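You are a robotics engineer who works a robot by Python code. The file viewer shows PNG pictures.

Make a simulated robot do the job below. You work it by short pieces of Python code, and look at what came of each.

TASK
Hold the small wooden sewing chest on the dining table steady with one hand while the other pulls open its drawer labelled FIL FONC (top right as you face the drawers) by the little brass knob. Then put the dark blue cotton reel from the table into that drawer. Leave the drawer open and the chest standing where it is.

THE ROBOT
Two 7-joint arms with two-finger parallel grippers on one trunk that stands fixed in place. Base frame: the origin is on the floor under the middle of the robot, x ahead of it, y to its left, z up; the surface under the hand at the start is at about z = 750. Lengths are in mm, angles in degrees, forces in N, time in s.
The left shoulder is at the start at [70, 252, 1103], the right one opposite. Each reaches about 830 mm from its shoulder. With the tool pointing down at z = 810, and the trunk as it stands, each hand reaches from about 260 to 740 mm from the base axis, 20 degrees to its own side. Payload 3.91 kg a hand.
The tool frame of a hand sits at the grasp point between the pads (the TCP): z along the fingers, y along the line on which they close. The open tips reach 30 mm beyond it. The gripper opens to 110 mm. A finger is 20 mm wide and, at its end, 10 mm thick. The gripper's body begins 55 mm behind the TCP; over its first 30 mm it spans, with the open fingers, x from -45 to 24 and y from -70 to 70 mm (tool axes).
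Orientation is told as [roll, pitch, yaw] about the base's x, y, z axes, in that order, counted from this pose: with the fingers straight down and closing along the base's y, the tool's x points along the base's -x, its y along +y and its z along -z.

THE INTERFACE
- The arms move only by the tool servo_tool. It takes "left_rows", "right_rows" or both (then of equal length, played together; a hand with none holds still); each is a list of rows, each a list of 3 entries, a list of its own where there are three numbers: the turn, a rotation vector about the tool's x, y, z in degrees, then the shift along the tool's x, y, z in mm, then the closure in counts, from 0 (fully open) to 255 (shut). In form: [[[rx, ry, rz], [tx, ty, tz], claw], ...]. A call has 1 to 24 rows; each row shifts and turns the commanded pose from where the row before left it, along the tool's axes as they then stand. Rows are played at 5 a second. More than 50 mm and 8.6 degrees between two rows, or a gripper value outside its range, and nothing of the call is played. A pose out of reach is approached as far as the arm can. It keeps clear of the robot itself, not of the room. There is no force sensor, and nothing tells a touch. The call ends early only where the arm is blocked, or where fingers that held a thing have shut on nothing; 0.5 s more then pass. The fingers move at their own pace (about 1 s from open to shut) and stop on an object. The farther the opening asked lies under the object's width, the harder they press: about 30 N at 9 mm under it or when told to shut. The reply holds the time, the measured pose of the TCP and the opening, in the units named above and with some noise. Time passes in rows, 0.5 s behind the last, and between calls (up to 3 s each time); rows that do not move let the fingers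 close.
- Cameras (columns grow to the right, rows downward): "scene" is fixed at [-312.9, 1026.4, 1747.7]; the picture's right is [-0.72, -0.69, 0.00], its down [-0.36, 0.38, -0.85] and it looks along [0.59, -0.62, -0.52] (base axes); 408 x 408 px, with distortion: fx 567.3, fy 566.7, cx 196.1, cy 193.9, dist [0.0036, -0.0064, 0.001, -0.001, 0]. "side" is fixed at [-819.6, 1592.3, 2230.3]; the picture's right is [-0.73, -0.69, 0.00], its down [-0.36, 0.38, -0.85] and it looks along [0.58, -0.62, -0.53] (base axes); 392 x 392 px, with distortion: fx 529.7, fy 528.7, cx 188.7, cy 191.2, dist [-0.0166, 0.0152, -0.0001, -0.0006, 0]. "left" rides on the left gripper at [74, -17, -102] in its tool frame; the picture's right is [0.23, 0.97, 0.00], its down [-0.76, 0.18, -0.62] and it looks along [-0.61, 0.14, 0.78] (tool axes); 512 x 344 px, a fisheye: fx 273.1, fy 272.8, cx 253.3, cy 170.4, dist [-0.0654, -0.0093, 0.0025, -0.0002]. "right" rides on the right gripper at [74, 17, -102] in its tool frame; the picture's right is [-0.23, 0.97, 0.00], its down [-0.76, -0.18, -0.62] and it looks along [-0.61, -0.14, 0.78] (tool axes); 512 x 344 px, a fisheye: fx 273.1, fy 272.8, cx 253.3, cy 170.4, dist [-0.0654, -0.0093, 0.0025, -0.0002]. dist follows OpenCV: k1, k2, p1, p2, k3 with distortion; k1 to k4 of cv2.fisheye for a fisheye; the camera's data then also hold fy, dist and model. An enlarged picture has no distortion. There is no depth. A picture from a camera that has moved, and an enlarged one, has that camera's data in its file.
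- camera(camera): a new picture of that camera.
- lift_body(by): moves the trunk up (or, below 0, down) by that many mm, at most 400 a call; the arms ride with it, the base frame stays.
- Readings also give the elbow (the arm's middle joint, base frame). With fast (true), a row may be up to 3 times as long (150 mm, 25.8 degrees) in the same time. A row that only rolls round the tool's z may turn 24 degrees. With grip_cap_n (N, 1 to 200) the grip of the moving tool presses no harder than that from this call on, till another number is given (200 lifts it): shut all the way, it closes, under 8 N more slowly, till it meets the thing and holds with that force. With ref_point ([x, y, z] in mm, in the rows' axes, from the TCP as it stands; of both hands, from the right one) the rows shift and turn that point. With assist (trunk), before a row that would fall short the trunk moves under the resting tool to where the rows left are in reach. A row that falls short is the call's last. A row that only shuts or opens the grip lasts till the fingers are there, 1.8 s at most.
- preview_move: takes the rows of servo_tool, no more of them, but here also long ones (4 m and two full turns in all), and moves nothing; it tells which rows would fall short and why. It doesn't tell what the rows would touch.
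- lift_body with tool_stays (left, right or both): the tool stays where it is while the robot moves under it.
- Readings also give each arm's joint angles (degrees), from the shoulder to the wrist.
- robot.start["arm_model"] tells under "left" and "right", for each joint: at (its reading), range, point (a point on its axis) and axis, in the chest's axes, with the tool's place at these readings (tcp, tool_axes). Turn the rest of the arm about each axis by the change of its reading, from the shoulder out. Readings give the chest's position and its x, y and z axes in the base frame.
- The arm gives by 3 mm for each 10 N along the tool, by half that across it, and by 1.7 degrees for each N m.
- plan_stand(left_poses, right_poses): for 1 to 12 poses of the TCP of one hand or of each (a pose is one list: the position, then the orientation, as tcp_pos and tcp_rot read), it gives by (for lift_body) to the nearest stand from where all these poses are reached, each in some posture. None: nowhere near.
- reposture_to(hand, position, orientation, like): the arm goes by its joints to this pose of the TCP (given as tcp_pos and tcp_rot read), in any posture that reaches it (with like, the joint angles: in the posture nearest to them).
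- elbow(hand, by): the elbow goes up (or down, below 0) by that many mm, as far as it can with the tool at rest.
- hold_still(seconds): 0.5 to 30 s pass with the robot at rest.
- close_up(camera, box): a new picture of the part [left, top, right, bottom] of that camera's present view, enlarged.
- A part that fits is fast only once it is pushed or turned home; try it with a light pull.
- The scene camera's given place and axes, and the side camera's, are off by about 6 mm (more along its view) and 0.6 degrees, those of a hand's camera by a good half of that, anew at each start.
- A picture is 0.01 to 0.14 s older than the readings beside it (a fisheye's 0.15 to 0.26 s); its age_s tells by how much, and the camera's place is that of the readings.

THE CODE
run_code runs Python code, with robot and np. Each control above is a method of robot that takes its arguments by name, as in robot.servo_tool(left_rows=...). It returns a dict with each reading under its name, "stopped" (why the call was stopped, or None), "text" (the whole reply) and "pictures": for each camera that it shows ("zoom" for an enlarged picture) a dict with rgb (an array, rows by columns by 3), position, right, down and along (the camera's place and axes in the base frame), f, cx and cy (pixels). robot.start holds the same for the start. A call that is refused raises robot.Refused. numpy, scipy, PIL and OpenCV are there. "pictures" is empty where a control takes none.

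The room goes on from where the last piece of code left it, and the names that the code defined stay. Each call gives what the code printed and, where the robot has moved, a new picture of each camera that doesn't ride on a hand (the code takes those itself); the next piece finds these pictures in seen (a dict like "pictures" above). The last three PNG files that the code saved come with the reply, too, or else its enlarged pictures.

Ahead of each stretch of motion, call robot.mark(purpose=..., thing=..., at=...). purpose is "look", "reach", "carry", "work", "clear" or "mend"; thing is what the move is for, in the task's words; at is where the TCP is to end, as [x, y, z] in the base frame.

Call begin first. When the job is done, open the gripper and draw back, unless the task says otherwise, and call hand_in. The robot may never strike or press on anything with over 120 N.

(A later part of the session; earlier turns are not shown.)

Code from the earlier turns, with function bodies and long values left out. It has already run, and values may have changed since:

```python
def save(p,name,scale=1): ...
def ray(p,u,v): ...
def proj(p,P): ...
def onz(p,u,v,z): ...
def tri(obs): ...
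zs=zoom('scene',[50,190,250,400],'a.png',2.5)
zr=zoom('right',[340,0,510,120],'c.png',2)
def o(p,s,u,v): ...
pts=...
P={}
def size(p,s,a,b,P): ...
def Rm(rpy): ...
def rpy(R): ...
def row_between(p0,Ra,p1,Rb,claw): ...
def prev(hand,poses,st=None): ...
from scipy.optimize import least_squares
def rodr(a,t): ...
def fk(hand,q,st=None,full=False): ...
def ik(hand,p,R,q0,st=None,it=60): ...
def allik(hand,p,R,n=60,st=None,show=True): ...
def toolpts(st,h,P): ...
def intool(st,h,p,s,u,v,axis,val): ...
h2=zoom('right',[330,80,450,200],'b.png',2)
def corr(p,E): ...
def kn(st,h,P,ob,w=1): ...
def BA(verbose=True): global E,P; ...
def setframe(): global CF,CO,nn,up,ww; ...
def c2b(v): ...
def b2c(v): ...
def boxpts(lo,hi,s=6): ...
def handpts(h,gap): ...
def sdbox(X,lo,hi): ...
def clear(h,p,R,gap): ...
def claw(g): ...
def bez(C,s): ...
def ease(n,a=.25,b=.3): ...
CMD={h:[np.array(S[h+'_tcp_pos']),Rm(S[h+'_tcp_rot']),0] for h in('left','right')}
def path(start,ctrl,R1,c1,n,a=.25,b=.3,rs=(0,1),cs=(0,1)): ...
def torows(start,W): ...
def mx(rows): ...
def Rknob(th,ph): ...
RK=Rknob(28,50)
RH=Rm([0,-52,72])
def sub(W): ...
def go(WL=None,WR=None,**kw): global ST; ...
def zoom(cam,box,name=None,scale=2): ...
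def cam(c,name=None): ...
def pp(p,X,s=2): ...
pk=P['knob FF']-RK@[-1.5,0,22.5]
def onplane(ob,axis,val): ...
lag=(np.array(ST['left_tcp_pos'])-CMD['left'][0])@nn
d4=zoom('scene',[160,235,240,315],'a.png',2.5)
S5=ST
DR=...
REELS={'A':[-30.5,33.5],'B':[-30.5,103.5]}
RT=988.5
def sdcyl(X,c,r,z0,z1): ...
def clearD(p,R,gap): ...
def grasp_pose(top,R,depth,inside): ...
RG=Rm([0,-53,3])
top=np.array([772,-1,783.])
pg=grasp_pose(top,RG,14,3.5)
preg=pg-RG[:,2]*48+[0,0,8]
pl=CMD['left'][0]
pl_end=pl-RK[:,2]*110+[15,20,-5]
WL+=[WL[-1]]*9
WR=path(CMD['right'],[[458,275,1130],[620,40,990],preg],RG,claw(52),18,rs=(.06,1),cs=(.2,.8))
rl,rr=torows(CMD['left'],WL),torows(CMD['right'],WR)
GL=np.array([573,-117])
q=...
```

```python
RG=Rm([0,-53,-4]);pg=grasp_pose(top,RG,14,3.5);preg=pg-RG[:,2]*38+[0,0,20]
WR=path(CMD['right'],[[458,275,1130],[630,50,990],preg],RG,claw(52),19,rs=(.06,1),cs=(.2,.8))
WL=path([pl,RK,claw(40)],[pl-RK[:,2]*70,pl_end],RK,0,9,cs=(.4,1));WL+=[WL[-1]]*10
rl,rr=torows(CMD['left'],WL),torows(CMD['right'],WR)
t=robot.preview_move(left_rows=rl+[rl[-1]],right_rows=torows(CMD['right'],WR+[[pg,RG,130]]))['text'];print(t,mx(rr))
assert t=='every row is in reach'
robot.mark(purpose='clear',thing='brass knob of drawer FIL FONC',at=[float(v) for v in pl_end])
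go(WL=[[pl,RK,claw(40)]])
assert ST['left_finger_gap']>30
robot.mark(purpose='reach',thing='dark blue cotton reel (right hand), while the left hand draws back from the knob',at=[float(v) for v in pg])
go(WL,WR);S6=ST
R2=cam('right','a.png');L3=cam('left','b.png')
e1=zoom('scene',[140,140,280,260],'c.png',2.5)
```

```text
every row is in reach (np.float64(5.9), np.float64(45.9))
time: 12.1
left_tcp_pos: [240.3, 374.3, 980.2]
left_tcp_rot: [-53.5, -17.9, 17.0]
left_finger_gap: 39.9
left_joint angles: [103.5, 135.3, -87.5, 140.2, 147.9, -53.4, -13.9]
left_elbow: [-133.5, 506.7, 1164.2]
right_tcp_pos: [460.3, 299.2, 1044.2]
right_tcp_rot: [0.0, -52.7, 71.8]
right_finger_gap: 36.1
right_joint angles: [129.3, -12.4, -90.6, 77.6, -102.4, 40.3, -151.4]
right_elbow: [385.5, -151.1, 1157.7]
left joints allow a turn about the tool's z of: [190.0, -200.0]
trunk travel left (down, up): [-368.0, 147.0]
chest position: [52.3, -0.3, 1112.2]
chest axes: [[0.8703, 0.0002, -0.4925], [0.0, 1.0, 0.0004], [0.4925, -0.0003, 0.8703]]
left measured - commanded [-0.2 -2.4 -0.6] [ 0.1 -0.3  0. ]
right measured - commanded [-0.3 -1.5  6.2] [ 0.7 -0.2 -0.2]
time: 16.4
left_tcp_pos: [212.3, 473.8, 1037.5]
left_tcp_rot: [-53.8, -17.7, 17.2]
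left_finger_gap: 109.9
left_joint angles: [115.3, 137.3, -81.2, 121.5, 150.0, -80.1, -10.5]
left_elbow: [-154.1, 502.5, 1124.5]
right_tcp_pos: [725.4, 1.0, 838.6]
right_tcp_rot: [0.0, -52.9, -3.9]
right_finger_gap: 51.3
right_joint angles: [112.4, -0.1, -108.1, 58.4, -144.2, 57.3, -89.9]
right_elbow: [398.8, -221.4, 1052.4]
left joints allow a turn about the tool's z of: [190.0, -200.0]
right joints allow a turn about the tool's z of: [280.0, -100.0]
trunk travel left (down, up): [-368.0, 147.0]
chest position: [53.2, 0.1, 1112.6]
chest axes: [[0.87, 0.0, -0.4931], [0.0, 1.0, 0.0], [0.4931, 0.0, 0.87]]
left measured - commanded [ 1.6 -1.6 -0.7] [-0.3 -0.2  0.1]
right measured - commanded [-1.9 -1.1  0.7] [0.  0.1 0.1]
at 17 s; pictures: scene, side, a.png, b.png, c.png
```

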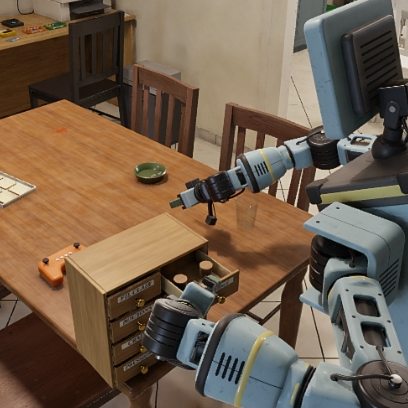

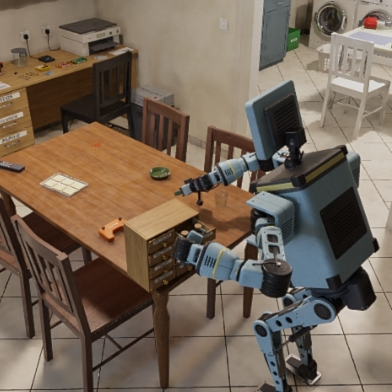

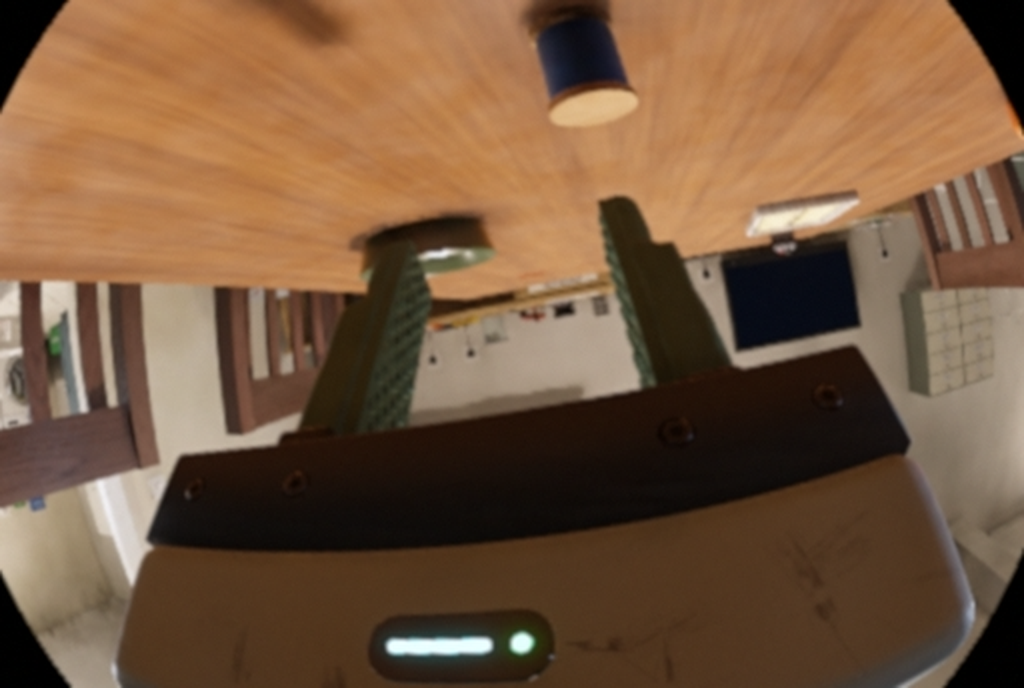

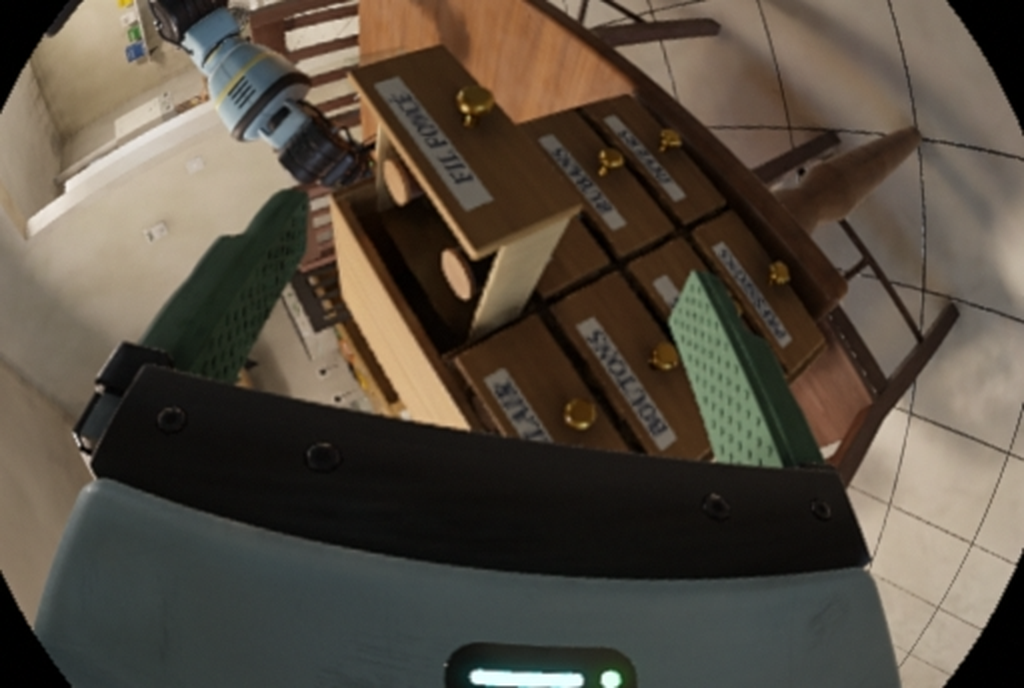

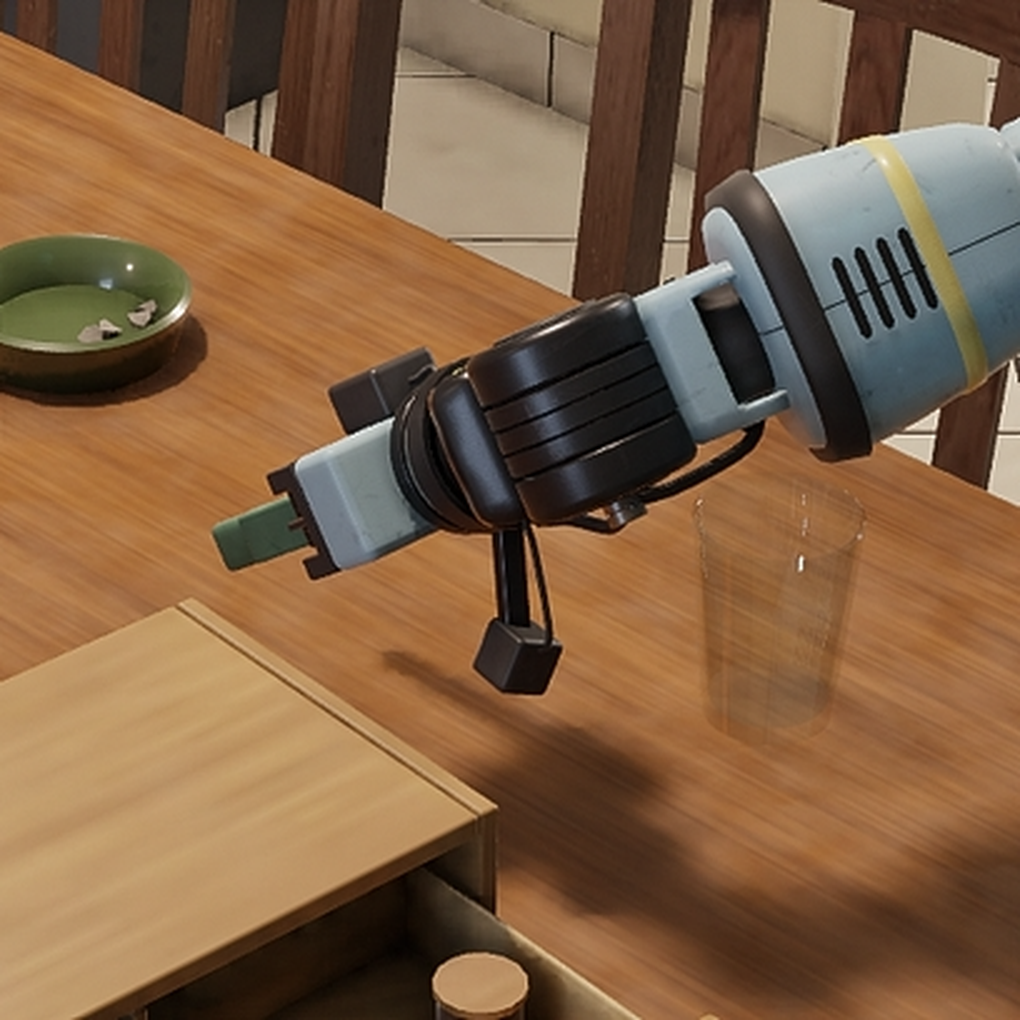

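```python
e2=zoom('right',[250,0,330,72],'a.png',2)
e3=zoom('left',[165,20,305,175],'b.png',2)
e4=zoom('scene',[160,235,250,325],'c.png',2.5)
```

```text
at 17 s; pictures: a.png, b.png, c.png
```

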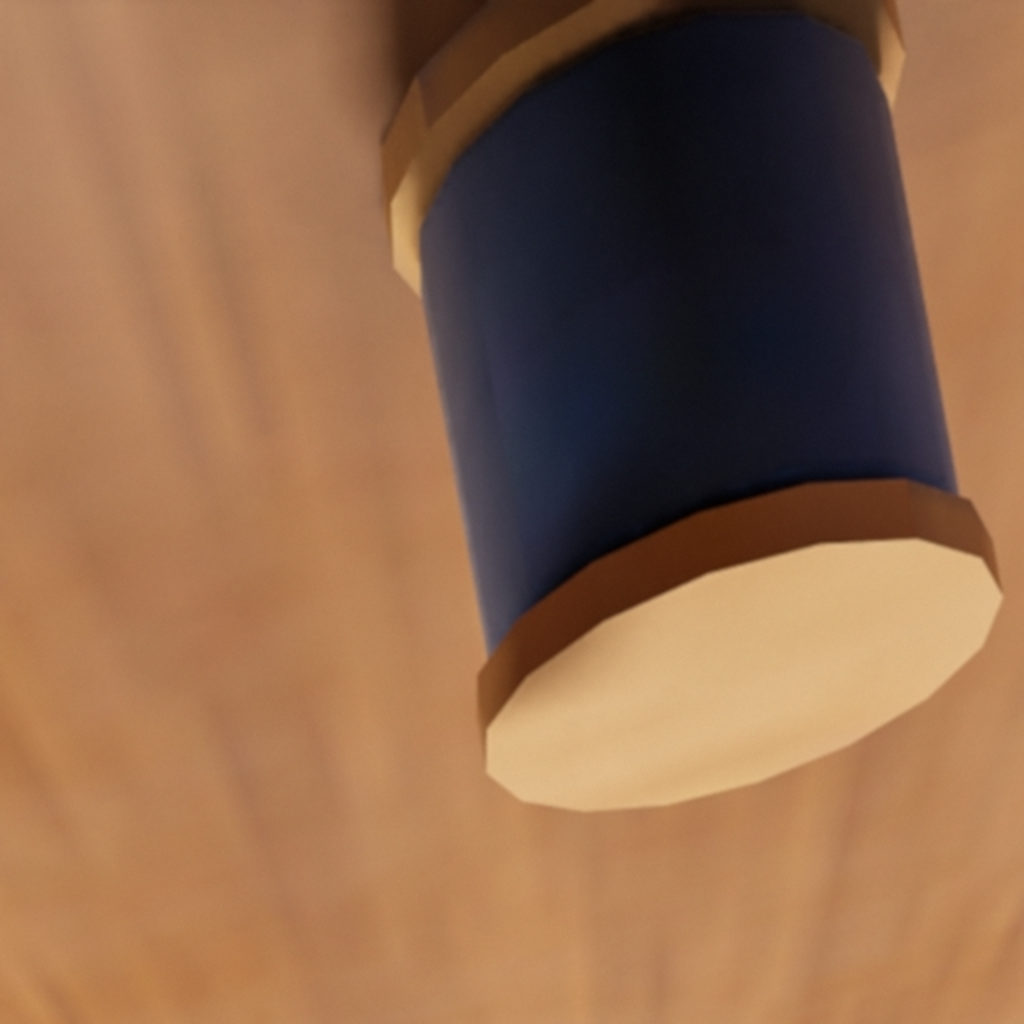

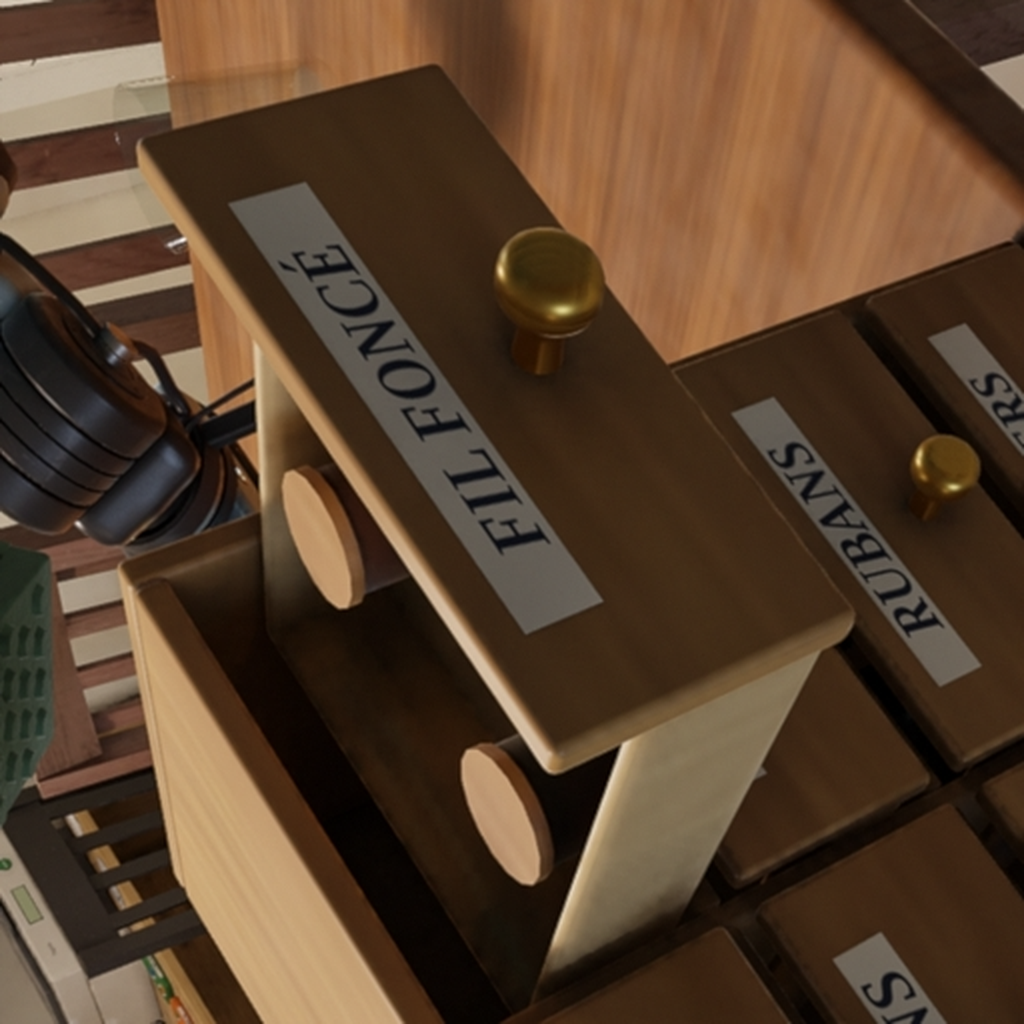

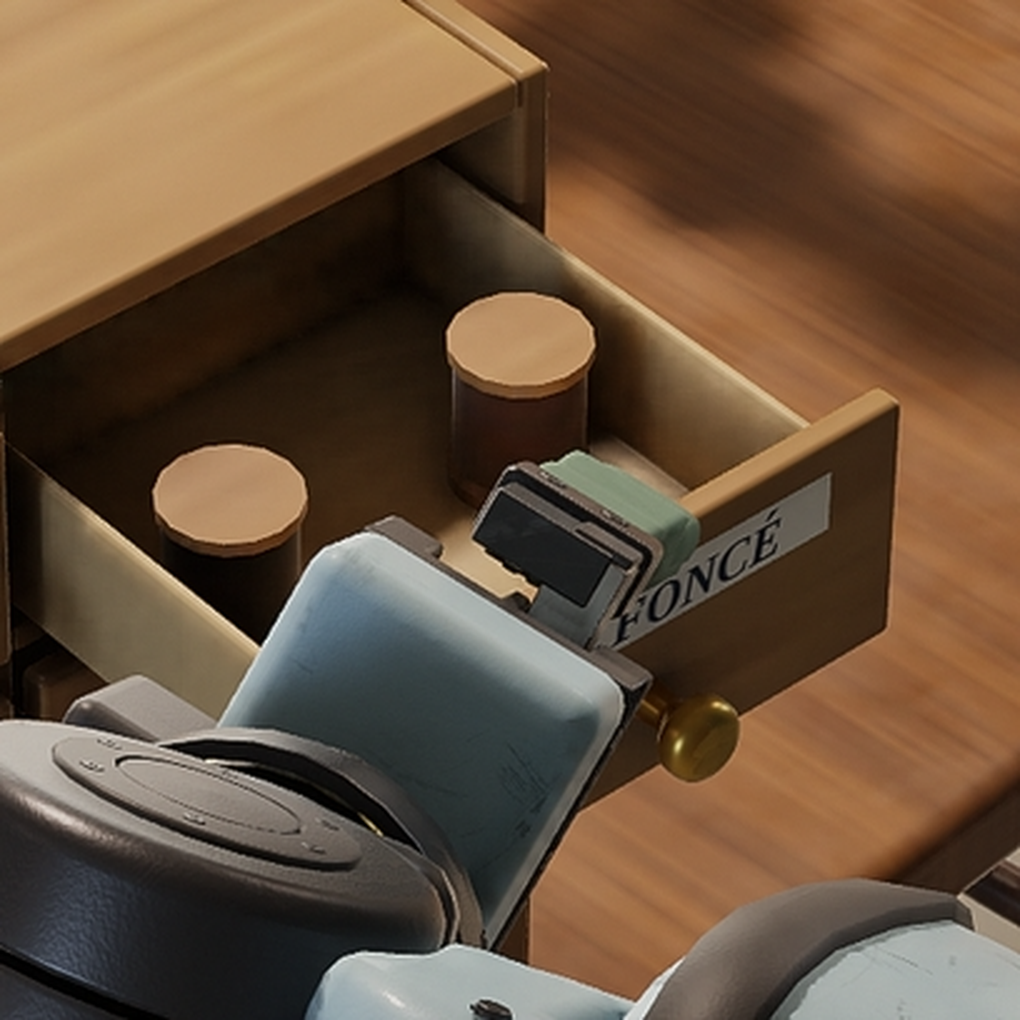

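```python
def fitcircle(p,s,uv,r,c0,axis=None):
    q=corr(p,E);rays=[ray(*o(q,s,u,v)) for u,v in uv];ax=np.array([0,0,1.]) if axis is None else axis
    def res(c): return [np.linalg.norm(oo+d*((c-oo)@ax)/(d@ax)-c)-r for oo,d in rays]
    f=least_squares(res,c0);return f.x,round(float(np.abs(f.fun).max()),2)
rim=[(487,729),(487,772),(521,802),(586,812),(669,804),(760,781),(851,745),(928,697),(982,646),(1002,597),(981,558),(918,538),(821,543),(710,573),(604,621),(526,677)]
c,err=fitcircle(e2,2,rim,14.1,top);print('rim fit',c,err,pp(e2,[c]))
u,v=pp(e2,[c])[0]
pts['reel top'].append(o(e2,2,u,v))
pts['A']=[o(e3,2,317,538),o(e4,2.5,520,339)];pts['B']=[o(e3,2,501,815),o(e4,2.5,230,494)]
pts['open lab TR']=[o(e3,2,229,203),o(e4,2.5,832,472)];pts['open lab BR']=[o(e3,2,306,182),o(e4,2.5,829,528)]
pts['open knob']=[o(e3,2,550,280),o(e4,2.5,698,738)]
pts['top FR'].append(o(e3,2,116,563));pts['knob RUB'].append(o(e3,2,945,467))
BA();setframe()
for k in ('A','B','open lab TR','open lab BR','open knob','lab TR','knob FF'): print(k,b2c(P[k]))
c,err=fitcircle(e2,2,rim,14.1,top);print('rim fit',c,err)
print('bottom flange top',fitcircle(e2,2,[(393,268),(391,200),(428,127),(500,58),(905,53),(896,105),(420,297)],14.1,c-[0,0,29]))
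```

```text
rim fit [608.3  15.  841.8] 0.0 [[-2081.8  2367.8]]
rms 11.77546480650569
scene [0.34, 0.48, -0.49, -6.94, 6.02, 8.32]
left [0.01, -0.59, 0.18, 3.45, -1.11, 1.28]
right [0.12, -0.51, 0.28, -0.28, 2.38, -0.5]
side [0.0, 0.0, -0.0, -0.0, 0.0, 0.0]
top FR [ 361.1  281.6 1017.7] [0.6, 0.4, 1.0, 0.2, 1.1]
top FL [ 387.   546.2 1016.4] [0.7, 0.7, 0.4]
top BR [ 507.8  267.8 1017.9] [1.3, 1.3, 1.7, 0.5]
top BL [ 533.8  532.7 1016.5] [0.5, 0.3, 0.3, 0.4]
knob FF [346.  352.  969.5] [0.2, 0.1, 0.1, 0.3]
knob FC [358.5 480.8 969.4] [0.8, 0.4, 0.4]
knob DES [345.5 351.9 906.9] [0.3, 0.2, 0.2, 0.5]
knob RUB [345.2 351.6 844.6] [0.2, 0.4, 0.1, 0.8, 0.8]
knob DIV [345.2 351.  782.3] [1.0, 0.2, 0.5, 0.9]
reel top [708.1   2.  842.2] [48.6, 27.0, 60.4]
glass [ 568.  -115.8  857. ] [0.7, 0.6, 0.4]
root FF [359.7 350.7 970.1] [0.2, 0.1, 0.1, 0.2]
lab TR [355.  307.7 998.7] [0.2, 0.1, 0.1]
lab BR [355.2 307.6 985.6] [0.3, 0.2, 0.2]
lab BL [363.7 393.5 985.1] [0.2, 0.2, 0.2]
lab2 TR [354.8 307.8 935.6] [0.3, 0.1, 0.2]
lab2 BL [363.2 393.3 922.2] [0.1, 0.0, 0.1]
A [332.1 319.3 989.1] [0.1, 0.1]
B [339.3 388.5 988.8] [0.2, 0.2]
open lab TR [257.9 318.  999.3] [0.3, 0.3]
open lab BR [258.  318.  986.3] [0.4, 0.4]
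open knob [248.1 363.  971.1] [0.1, 0.1]
A [-32.5  34.7 989.1]
B [-32.1 104.3 988.8]
open lab TR [-106.3   26.2  999.3]
open lab BR [-106.2   26.2  986.3]
open knob [-120.5   70.   971.1]
lab TR [ -8.6  25.5 998.7]
knob FF [-21.9  68.6 969.5]
rim fit [608.8  15.1 842.4] 0.0
bottom flange top (array([587.4,  21. , 842.4]), 0.0)
at 17 s; pictures: none, as the robot has not moved
```

```python
pts['reel top'].pop();BA(False)
def fitcircle(p,s,uv,r,c0,axis=None):
    ax=np.array([0,0,1.]) if axis is None else axis;a=np.cross(ax,[1,0,0]);a/=np.linalg.norm(a);b=np.cross(ax,a)
    t=np.linspace(0,2*np.pi,1500);ring=r*(np.outer(np.cos(t),a)+np.outer(np.sin(t),b));uv=np.array(uv,float)
    def res(c):
        C=pp(p,c+ring,s);T=np.gradient(C,axis=0);T/=np.linalg.norm(T,axis=1)[:,None]
        i=np.linalg.norm(C[None]-uv[:,None],axis=2).argmin(1);D=uv-C[i];return D[:,0]*T[i,1]-D[:,1]*T[i,0]
    f=least_squares(res,c0,diff_step=None);return f.x,round(float(np.abs(f.fun).max()),2)
for _ in range(2):
    c,err=fitcircle(e2,2,rim,14.1,onz(*o(corr(e2,E),2,744,679),783));print('rim fit',c,err,pp(e2,[c]))
    if _==0: pts['reel top'].append(o(e2,2,*pp(e2,[c])[0]));BA();setframe()
print('bottom flange top',fitcircle(e2,2,[(393,268),(391,200),(428,127),(500,58),(905,53),(896,105),(420,297)],14.1,c-[0,0,29]))
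for k in ('A','B','open lab TR','open lab BR','open knob','lab TR','knob FF'): print(k,b2c(P[k]))
```

```text
rim fit [748.6  43.6 779.1] 1.13 [[735.4 687.5]]
rms 4.058763159190218
scene [0.01, 0.1, -0.73, 0.06, -0.34, 12.01]
left [0.14, -0.34, 0.1, 2.77, -0.37, 1.29]
right [0.12, -0.14, 0.22, -1.28, 2.2, 0.54]
side [-0.0, -0.0, 0.0, 0.0, -0.0, -0.0]
top FR [ 360.9  282.5 1017.7] [0.6, 0.3, 1.0, 0.3, 0.7]
top FL [ 385.4  546.7 1017.9] [1.1, 0.8, 0.3]
top BR [ 508.3  269.2 1017.5] [0.9, 1.0, 1.7, 1.2]
top BL [ 532.7  534.1 1016.6] [0.3, 0.4, 1.2, 0.9]
knob FF [345.3 352.8 970.1] [0.1, 0.3, 0.2, 0.2]
knob FC [357.2 481.5 970.6] [0.5, 0.2, 0.4]
knob DES [344.7 352.8 907.8] [0.2, 0.2, 0.1, 0.3]
knob RUB [344.4 352.6 845. ] [0.3, 0.3, 0.6, 1.2, 0.8]
knob DIV [344.  352.1 783.5] [1.3, 0.2, 0.9, 1.3]
reel top [732.9  40.6 786.6] [8.1, 20.3, 27.4]
glass [ 569.6 -113.3  855.4] [1.8, 1.5, 0.4]
root FF [359.  351.6 970.6] [0.2, 0.3, 0.2, 0.3]
lab TR [354.8 308.6 999. ] [0.1, 0.0, 0.0]
lab BR [355.  308.4 985.9] [0.2, 0.1, 0.1]
lab BL [363.1 394.2 985.5] [0.2, 0.3, 0.2]
lab2 TR [354.3 308.7 936. ] [0.2, 0.1, 0.2]
lab2 BL [362.3 394.  922.8] [0.2, 0.2, 0.3]
A [332.8 319.1 988.5] [0.1, 0.1]
B [339.4 388.8 988.4] [0.0, 0.0]
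open lab TR [258.9 317.2 998.8] [0.3, 0.3]
open lab BR [259.1 317.  985.7] [0.3, 0.3]
open knob [249.4 361.8 970.1] [0.1, 0.1]
rim fit [750.1  43.5 778.8] 1.31 [[735.5 687.5]]
bottom flange top (array([749.9,  43.6, 749.5]), 3.03)
A [-31.4  33.9 988.5]
B [-31.2 103.9 988.4]
open lab TR [-104.8   25.2  998.8]
open lab BR [-104.6   25.1  985.7]
open knob [-118.4   68.7  970.1]
lab TR [ -8.5  25.4 999. ]
knob FF [-22.   68.6 970.1]
at 17 s; pictures: none, as the robot has not moved
```

```python
pts['reel top'].pop();BA(False);setframe()
c,err=fitcircle(e2,2,rim,14.1,onz(*o(corr(e2,E),2,744,679),783));print(c,err, 'old',P['reel top'])
print('in scene zoom: new',pp(e1,[c],2.5),'old',pp(e1,[P['reel top']],2.5))
e5=zoom('right',[250,0,330,72],'a.png',2)
e6=zoom('scene',[150,180,270,250],'b.png',2.5)
print(np.abs(e5['rgb'].astype(float)-e2['rgb']).mean())
for z in (779,781,783): print(onz(*o(corr(e2,E),2,735.4,687.5),z))
print('table z from chest foot',onplane(o(zr,2,125,880),1,0),onplane(o(h2,2,199,66),1,0),onplane(o(zs,2.5,335,965),1,266.5),onplane(o(zs,2.5,155,770),1,266.5))
```

```text
[748.6  43.6 779.1] 1.13 old [771.3  -1.7 789.6]
in scene zoom: new [[196.2 651.7]] old [[236.5 568.7]]
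6.500363667805989
[748.9  43.7 779. ]
[744.2  43.1 781. ]
[739.4  42.5 783. ]
table z from chest foot [145.6   0.  757.5] [147.6  -0.  751.8] [ -5.5 266.5 757. ] [148.6 266.5 752.9]
at 17 s; pictures: a.png, b.png
```

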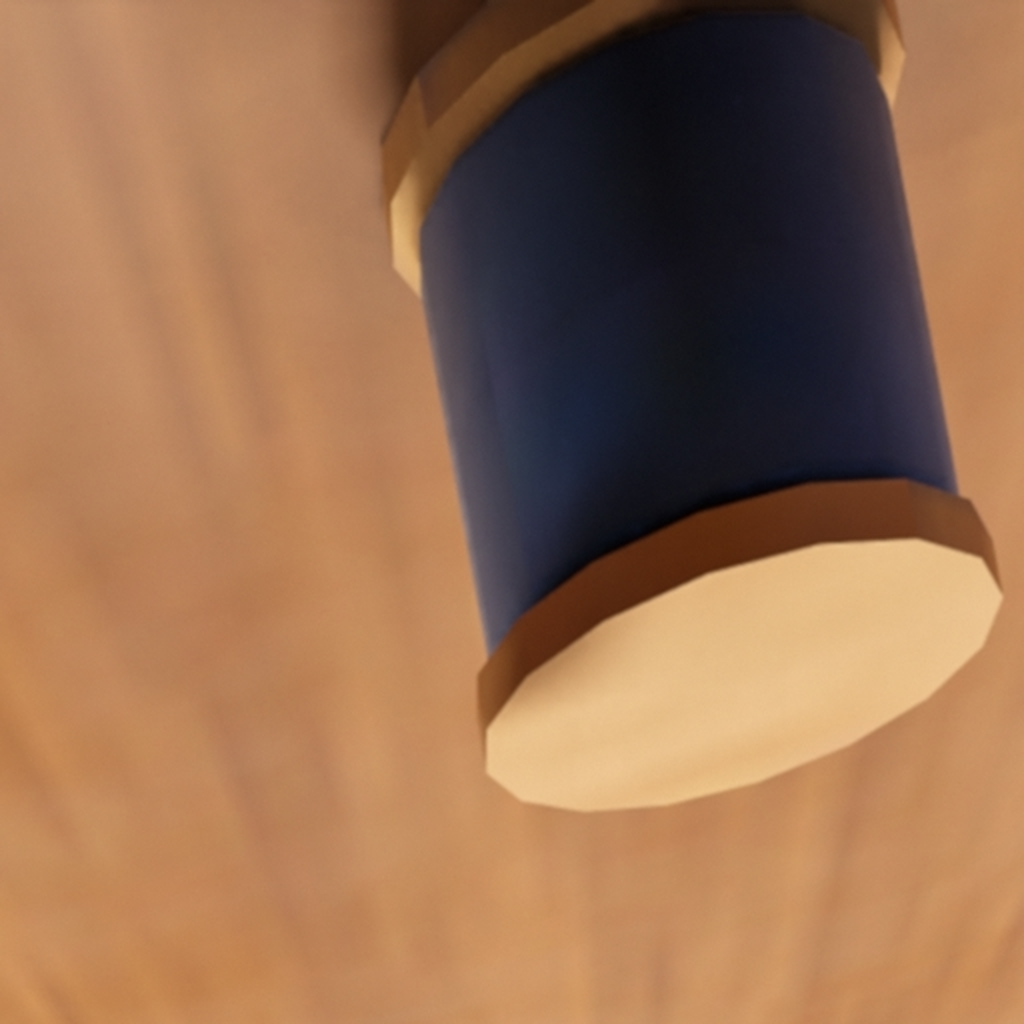

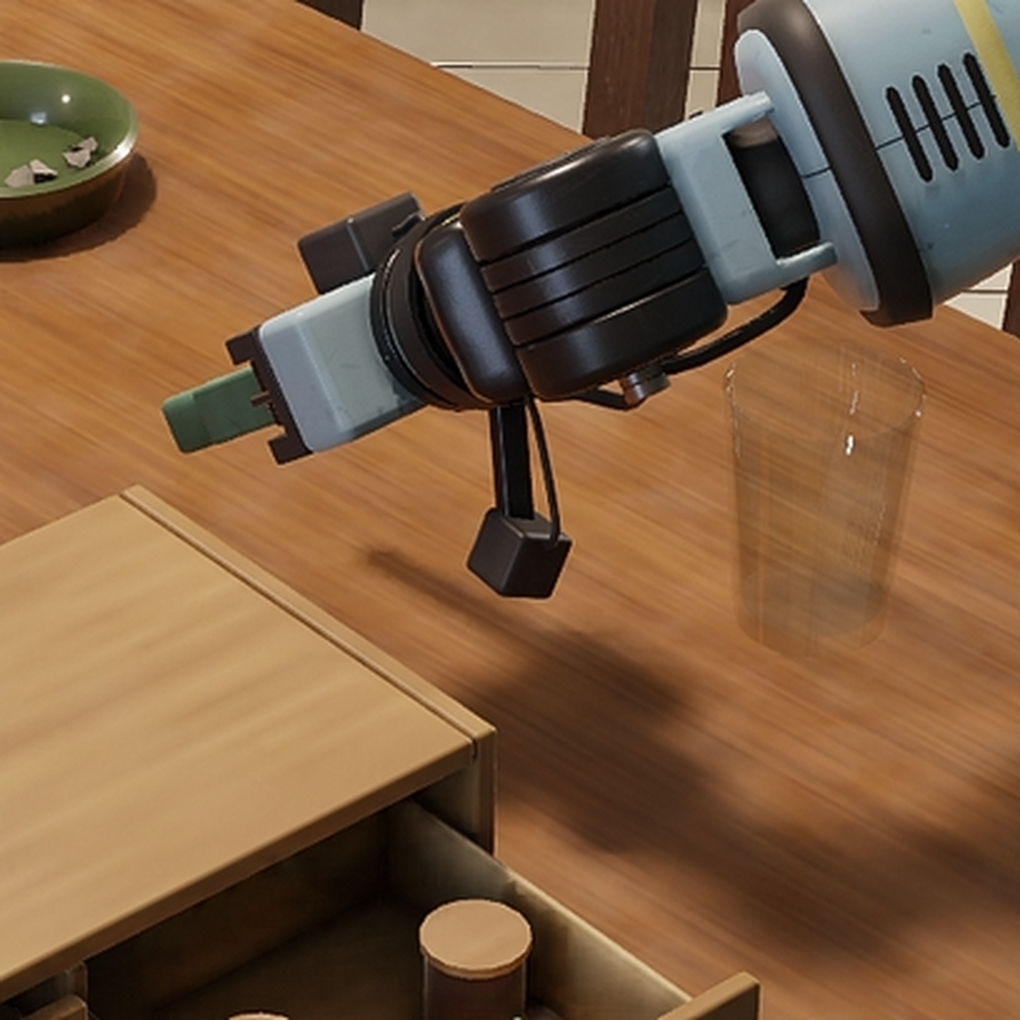

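```python
CMD['right'][0]=np.array(S6['right_tcp_pos'])
top=np.array([747.5,43.4,779.6]);RG=Rm([0,-53,1]);pg=grasp_pose(top,RG,12.5,3)
WR=path(CMD['right'],[pg-RG[:,2]*32+[0,0,24],pg-RG[:,2]*20+[0,0,6],pg],RG,claw(46),8,a=.3,b=.45,rs=(0,.7))
t=robot.preview_move(right_rows=torows(CMD['right'],WR))['text'];print(t,pg)
for b in WR:
    X=b[0]+handpts('right',46)['fing']@b[1].T;print(round(sdcyl(X,top[:2],14.1,747,780).min(),1),end=' ')
assert t=='every row is in reach'
robot.mark(purpose='reach',thing='dark blue cotton reel',at=[float(v) for v in pg])
go(WR=WR);S7=ST
e7=zoom('right',[185,50,335,170],'a.png',2)
print(pp(e7,[top]))
```

```text
every row is in reach [732.6  43.1 793.1]
32.2 29.7 22.8 15.1 9.5 8.8 8.9 8.9 time: 18.6
left_tcp_pos: [212.1, 473.8, 1037.6]
left_tcp_rot: [-53.8, -17.7, 17.2]
left_finger_gap: 109.9
left_joint angles: [115.3, 137.3, -81.2, 121.5, 150.0, -80.2, -10.4]
left_elbow: [-154.1, 502.5, 1124.5]
right_tcp_pos: [734.3, 43.9, 792.6]
right_tcp_rot: [0.0, -53.0, 0.8]
right_finger_gap: 47.2
right_joint angles: [105.7, -10.1, -109.5, 40.0, -144.4, 46.5, -95.2]
right_elbow: [382.0, -166.6, 1013.2]
right joints allow a turn about the tool's z of: [280.0, -90.0]
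trunk travel left (down, up): [-368.0, 147.0]
chest position: [53.0, 0.2, 1112.4]
chest axes: [[0.87, 0.0, -0.493], [0.0, 1.0, -0.0001], [0.493, 0.0001, 0.87]]
left measured - commanded [ 1.4 -1.6 -0.6] [-0.3 -0.2  0.1]
right measured - commanded [ 1.7  0.8 -0.5] [-0.   0.  -0.2]
[[489.5 693.1]]
at 19 s; pictures: scene, side, a.png
```

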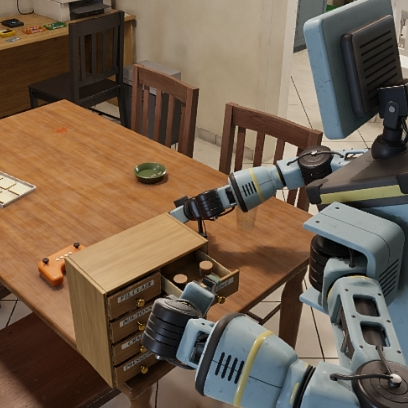

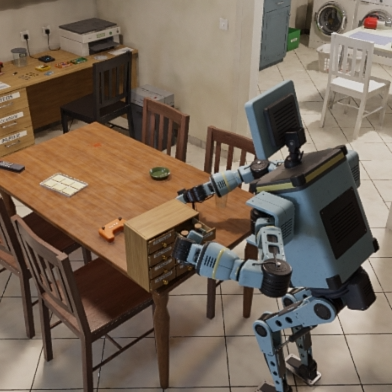

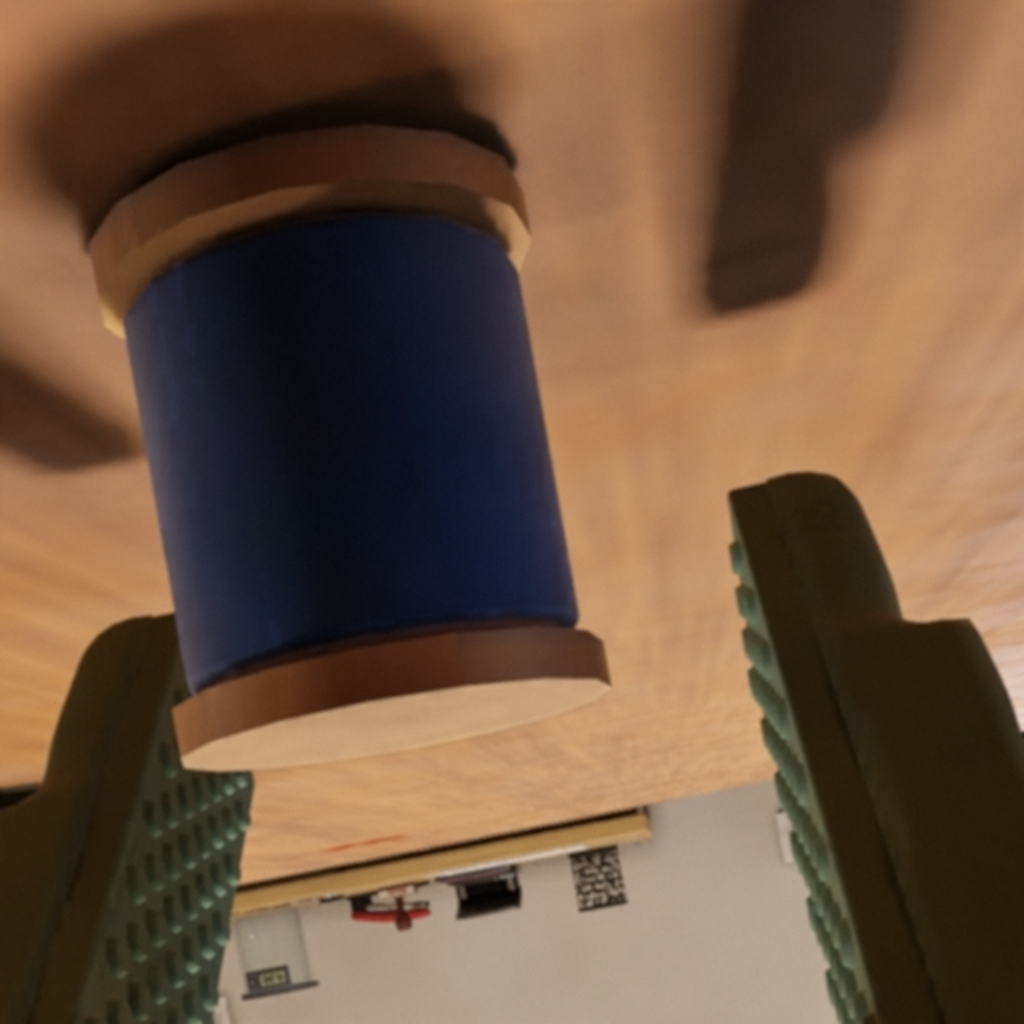

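```python
rim2=[(181,759),(186,769),(218,773),(280,768),(360,757),(450,739),(530,721),(590,702),(610,687),(599,679),(540,677),(460,682),(360,699),(270,721),(205,743)]
c2,err=fitcircle(e7,2,rim2,14.1,np.array([716,42,780.]));print(c2,err)
u,v=pp(e7,[c2])[0]
print(tri([o(corr(e7,E),2,u,v),o(corr(e2,E),2,735.4,687.5)]))
print('bottom',fitcircle(e7,2,[(89,248),(112,205),(180,164),(272,135),(365,124),(450,133),(508,162)],14.1,c2-[0,0,32]))
print(e7['position'],e7['age_s'])
e8=zoom('right',[185,50,335,170],'a.png',2)
R3=cam('right','b.png')
print(Rm(S7['right_tcp_rot']).T@(c2-S7['right_tcp_pos']))
```

```text
[708.5  40.6 785.3] 4.38
(array([730.6,  39.5, 784.7]), [2.9, 2.9])
bottom (array([711.7,  40.4, 752.3]), 1.59)
[605.8  57.2 795.5] 0.163
[ 21.4  -2.9 -16.3]
at 19 s; pictures: a.png, b.png
```

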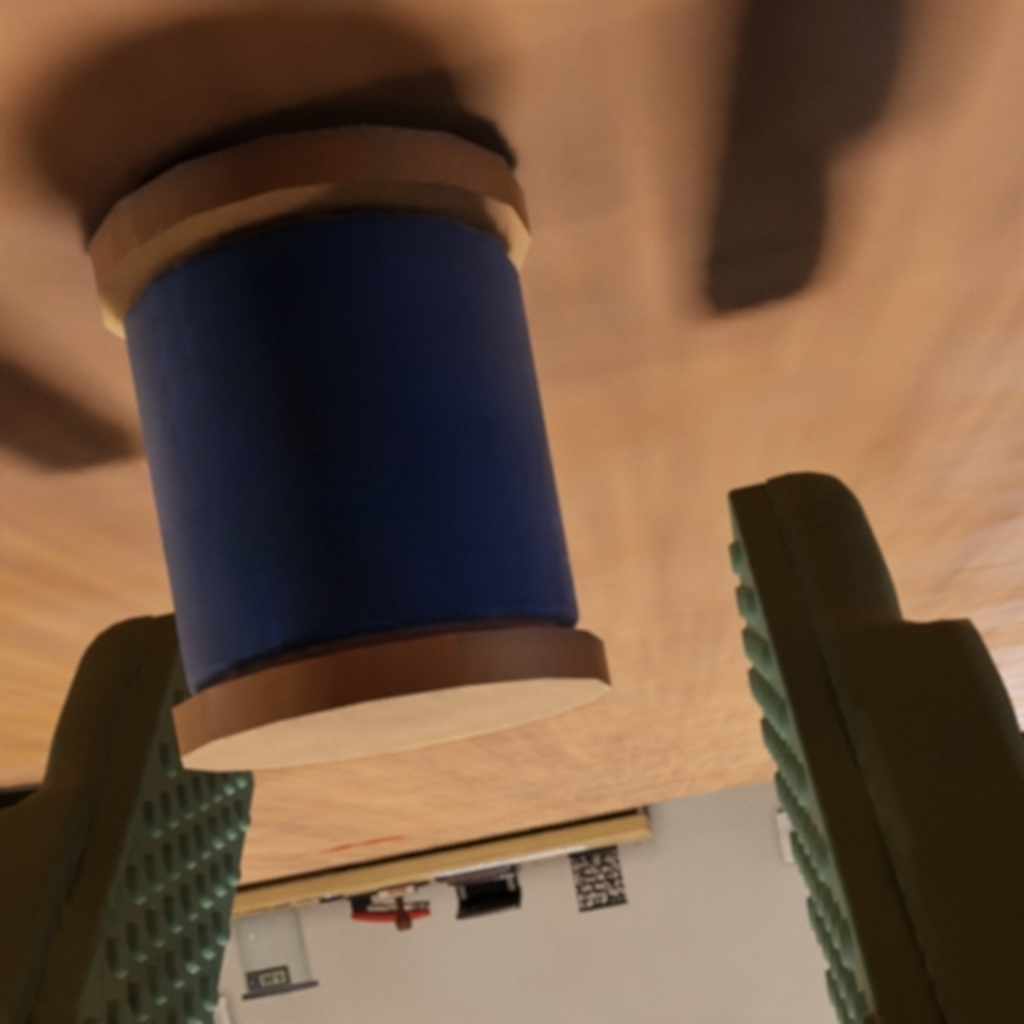

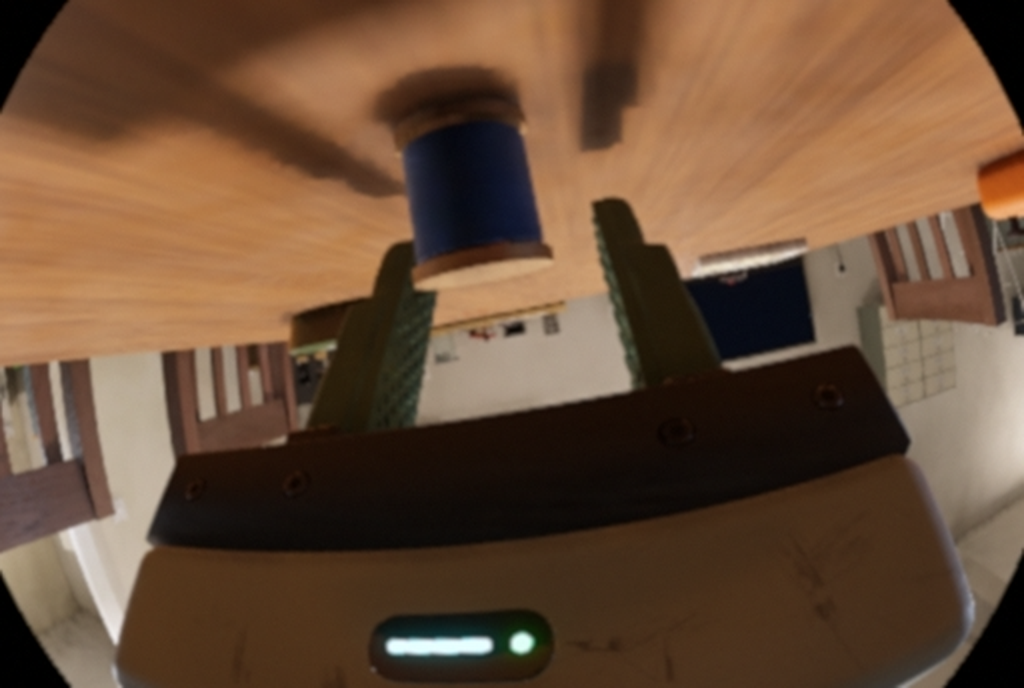

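```python
def fitreel(p,s,topuv,botuv,c0,r=14.05,H=32.3):
    t=np.linspace(0,2*np.pi,3000);ring=r*np.stack([np.cos(t),np.sin(t),0*t],1)
    def one(c,uv):
        uv=np.array(uv,float);C=pp(p,c+ring,s);T=np.gradient(C,axis=0);T/=np.linalg.norm(T,axis=1)[:,None]
        i=np.linalg.norm(C[None]-uv[:,None],axis=2).argmin(1);D=uv-C[i];return D[:,0]*T[i,1]-D[:,1]*T[i,0]
    f=least_squares(lambda c:np.r_[one(c,topuv),one(c-[0,0,H],botuv)],c0);return f.x,np.abs(f.fun).max()
top,err=fitreel(e7,2,rim2,[(89,248),(112,205),(180,164),(272,135),(365,124),(450,133),(508,162)],c2);print(top,err)
CMD['right'][0]=np.array(S7['right_tcp_pos'])-[.8,0,0]
pg=grasp_pose(top,RG,12.5,3.5)
WR=path(CMD['right'],[pg],RG,claw(46),5,a=.4,b=.5)
t=robot.preview_move(right_rows=torows(CMD['right'],WR))['text'];print(t,pg)
assert t=='every row is in reach'
robot.mark(purpose='reach',thing='dark blue cotton reel, at its new place',at=[float(v) for v in pg])
go(WR=WR);S8=ST
e9=zoom('right',[185,50,335,170],'a.png',2)
print(pp(e9,[top,top+[0,14,0],top-[0,14,0]]))
```

```text
[710.9  40.4 785. ] 5.2013510260636675
every row is in reach [696.5  40.2 798.5]
time: 19.8
left_tcp_pos: [212.3, 473.7, 1037.5]
left_tcp_rot: [-53.8, -17.7, 17.2]
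left_finger_gap: 109.9
left_joint angles: [115.3, 137.3, -81.2, 121.5, 150.0, -80.1, -10.5]
left_elbow: [-154.1, 502.5, 1124.5]
right_tcp_pos: [697.4, 39.1, 797.8]
right_tcp_rot: [0.0, -53.0, 0.8]
right_finger_gap: 47.2
right_joint angles: [108.5, -3.3, -110.4, 58.4, -148.9, 55.3, -86.5]
right_elbow: [391.3, -204.9, 1029.1]
right joints allow a turn about the tool's z of: [270.0, -100.0]
trunk travel left (down, up): [-368.0, 147.0]
chest position: [53.2, 0.1, 1112.5]
chest axes: [[0.87, 0.0, -0.4931], [0.0, 1.0, 0.0], [0.4931, 0.0, 0.87]]
left measured - commanded [ 1.6 -1.7 -0.7] [-0.3 -0.2  0.1]
right measured - commanded [ 0.9 -1.1 -0.7] [-0.   0.  -0.2]
[[481.8 701.4]
 [642.9 668.5]
 [324.8 733.4]]
at 20 s; pictures: scene, side, a.png
```

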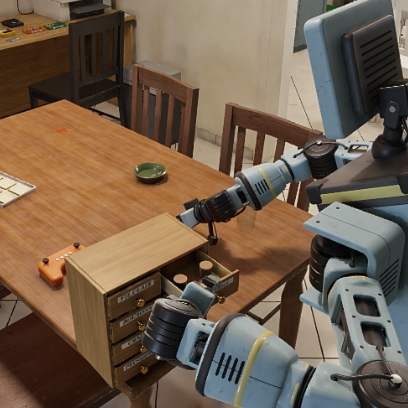

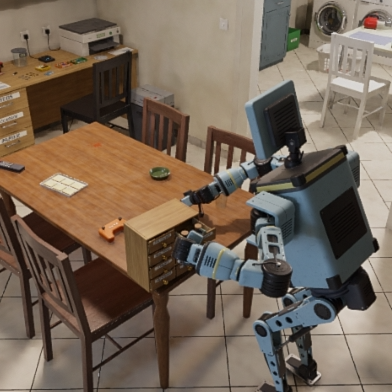

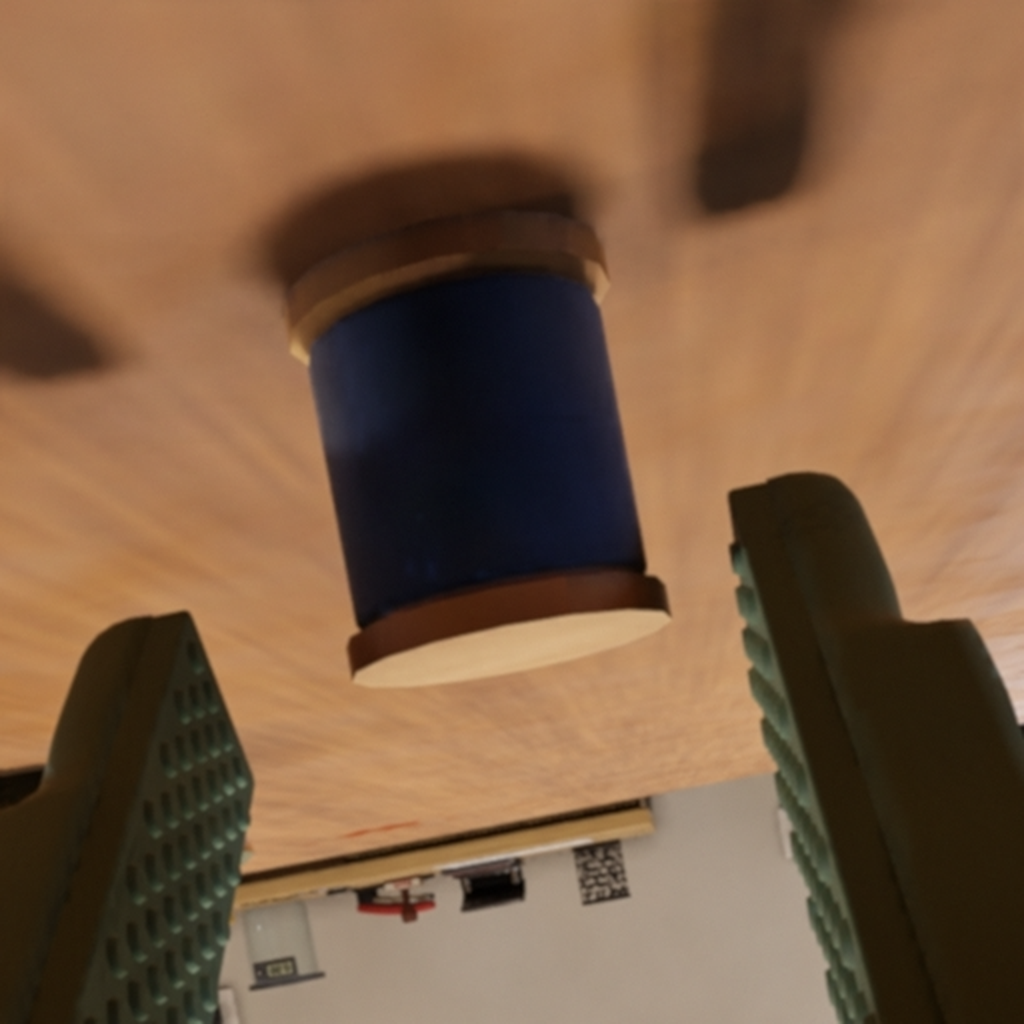

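```python
rim3=[(352,680),(365,686),(400,687),(455,682),(520,671),(590,654),(645,635),(671,619),(660,610),(620,609),(560,615),(490,628),(420,646),(370,665)]
bot3=[(287,296),(305,270),(350,245),(410,224),(470,212),(545,209),(590,226)]
top,err=fitreel(e9,2,rim3,bot3,top);print(top,err, Rm(S8['right_tcp_rot']).T@(top-S8['right_tcp_pos']))
CMD['right'][0]=np.array(S8['right_tcp_pos'])
pg=grasp_pose(top,RG,12.5,3.5);print(pg-CMD['right'][0])
assert np.linalg.norm(pg-CMD['right'][0])<9
robot.mark(purpose='reach',thing='dark blue cotton reel',at=[float(v) for v in pg])
go(WR=[[pg,RG,claw(44)],[pg,RG,claw(38)],[pg,RG,255]],grip_cap_n=20);S9=ST
e10=zoom('right',[185,50,335,170],'a.png',2)
```

```text
[713.1  43.6 780.9] 1.9480563515657567 [ 4.   4.3 22.8]
[ 1.3  4.2 -3.3]
time: 21.2
left_tcp_pos: [212.3, 473.8, 1037.5]
left_tcp_rot: [-53.8, -17.7, 17.2]
left_finger_gap: 109.9
left_joint angles: [115.3, 137.3, -81.2, 121.5, 150.0, -80.1, -10.5]
left_elbow: [-154.1, 502.5, 1124.5]
right_tcp_pos: [697.5, 43.6, 794.9]
right_tcp_rot: [-0.2, -53.0, 1.1]
right_finger_gap: 26.4
right_joint angles: [108.0, -4.3, -110.5, 56.9, -148.8, 55.0, -86.7]
right_elbow: [391.6, -200.9, 1025.2]
right joints allow a turn about the tool's z of: [270.0, -100.0]
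trunk travel left (down, up): [-368.0, 147.0]
chest position: [53.3, 0.1, 1112.5]
chest axes: [[0.87, 0.0, -0.4931], [0.0, 1.0, 0.0], [0.4931, 0.0, 0.87]]
left measured - commanded [ 1.6 -1.6 -0.7] [-0.3 -0.2  0.1]
right measured - commanded [-1.2  0.3  0.4] [-0.1 -0.  -0.1]
at 21 s; pictures: scene, side, a.png
```

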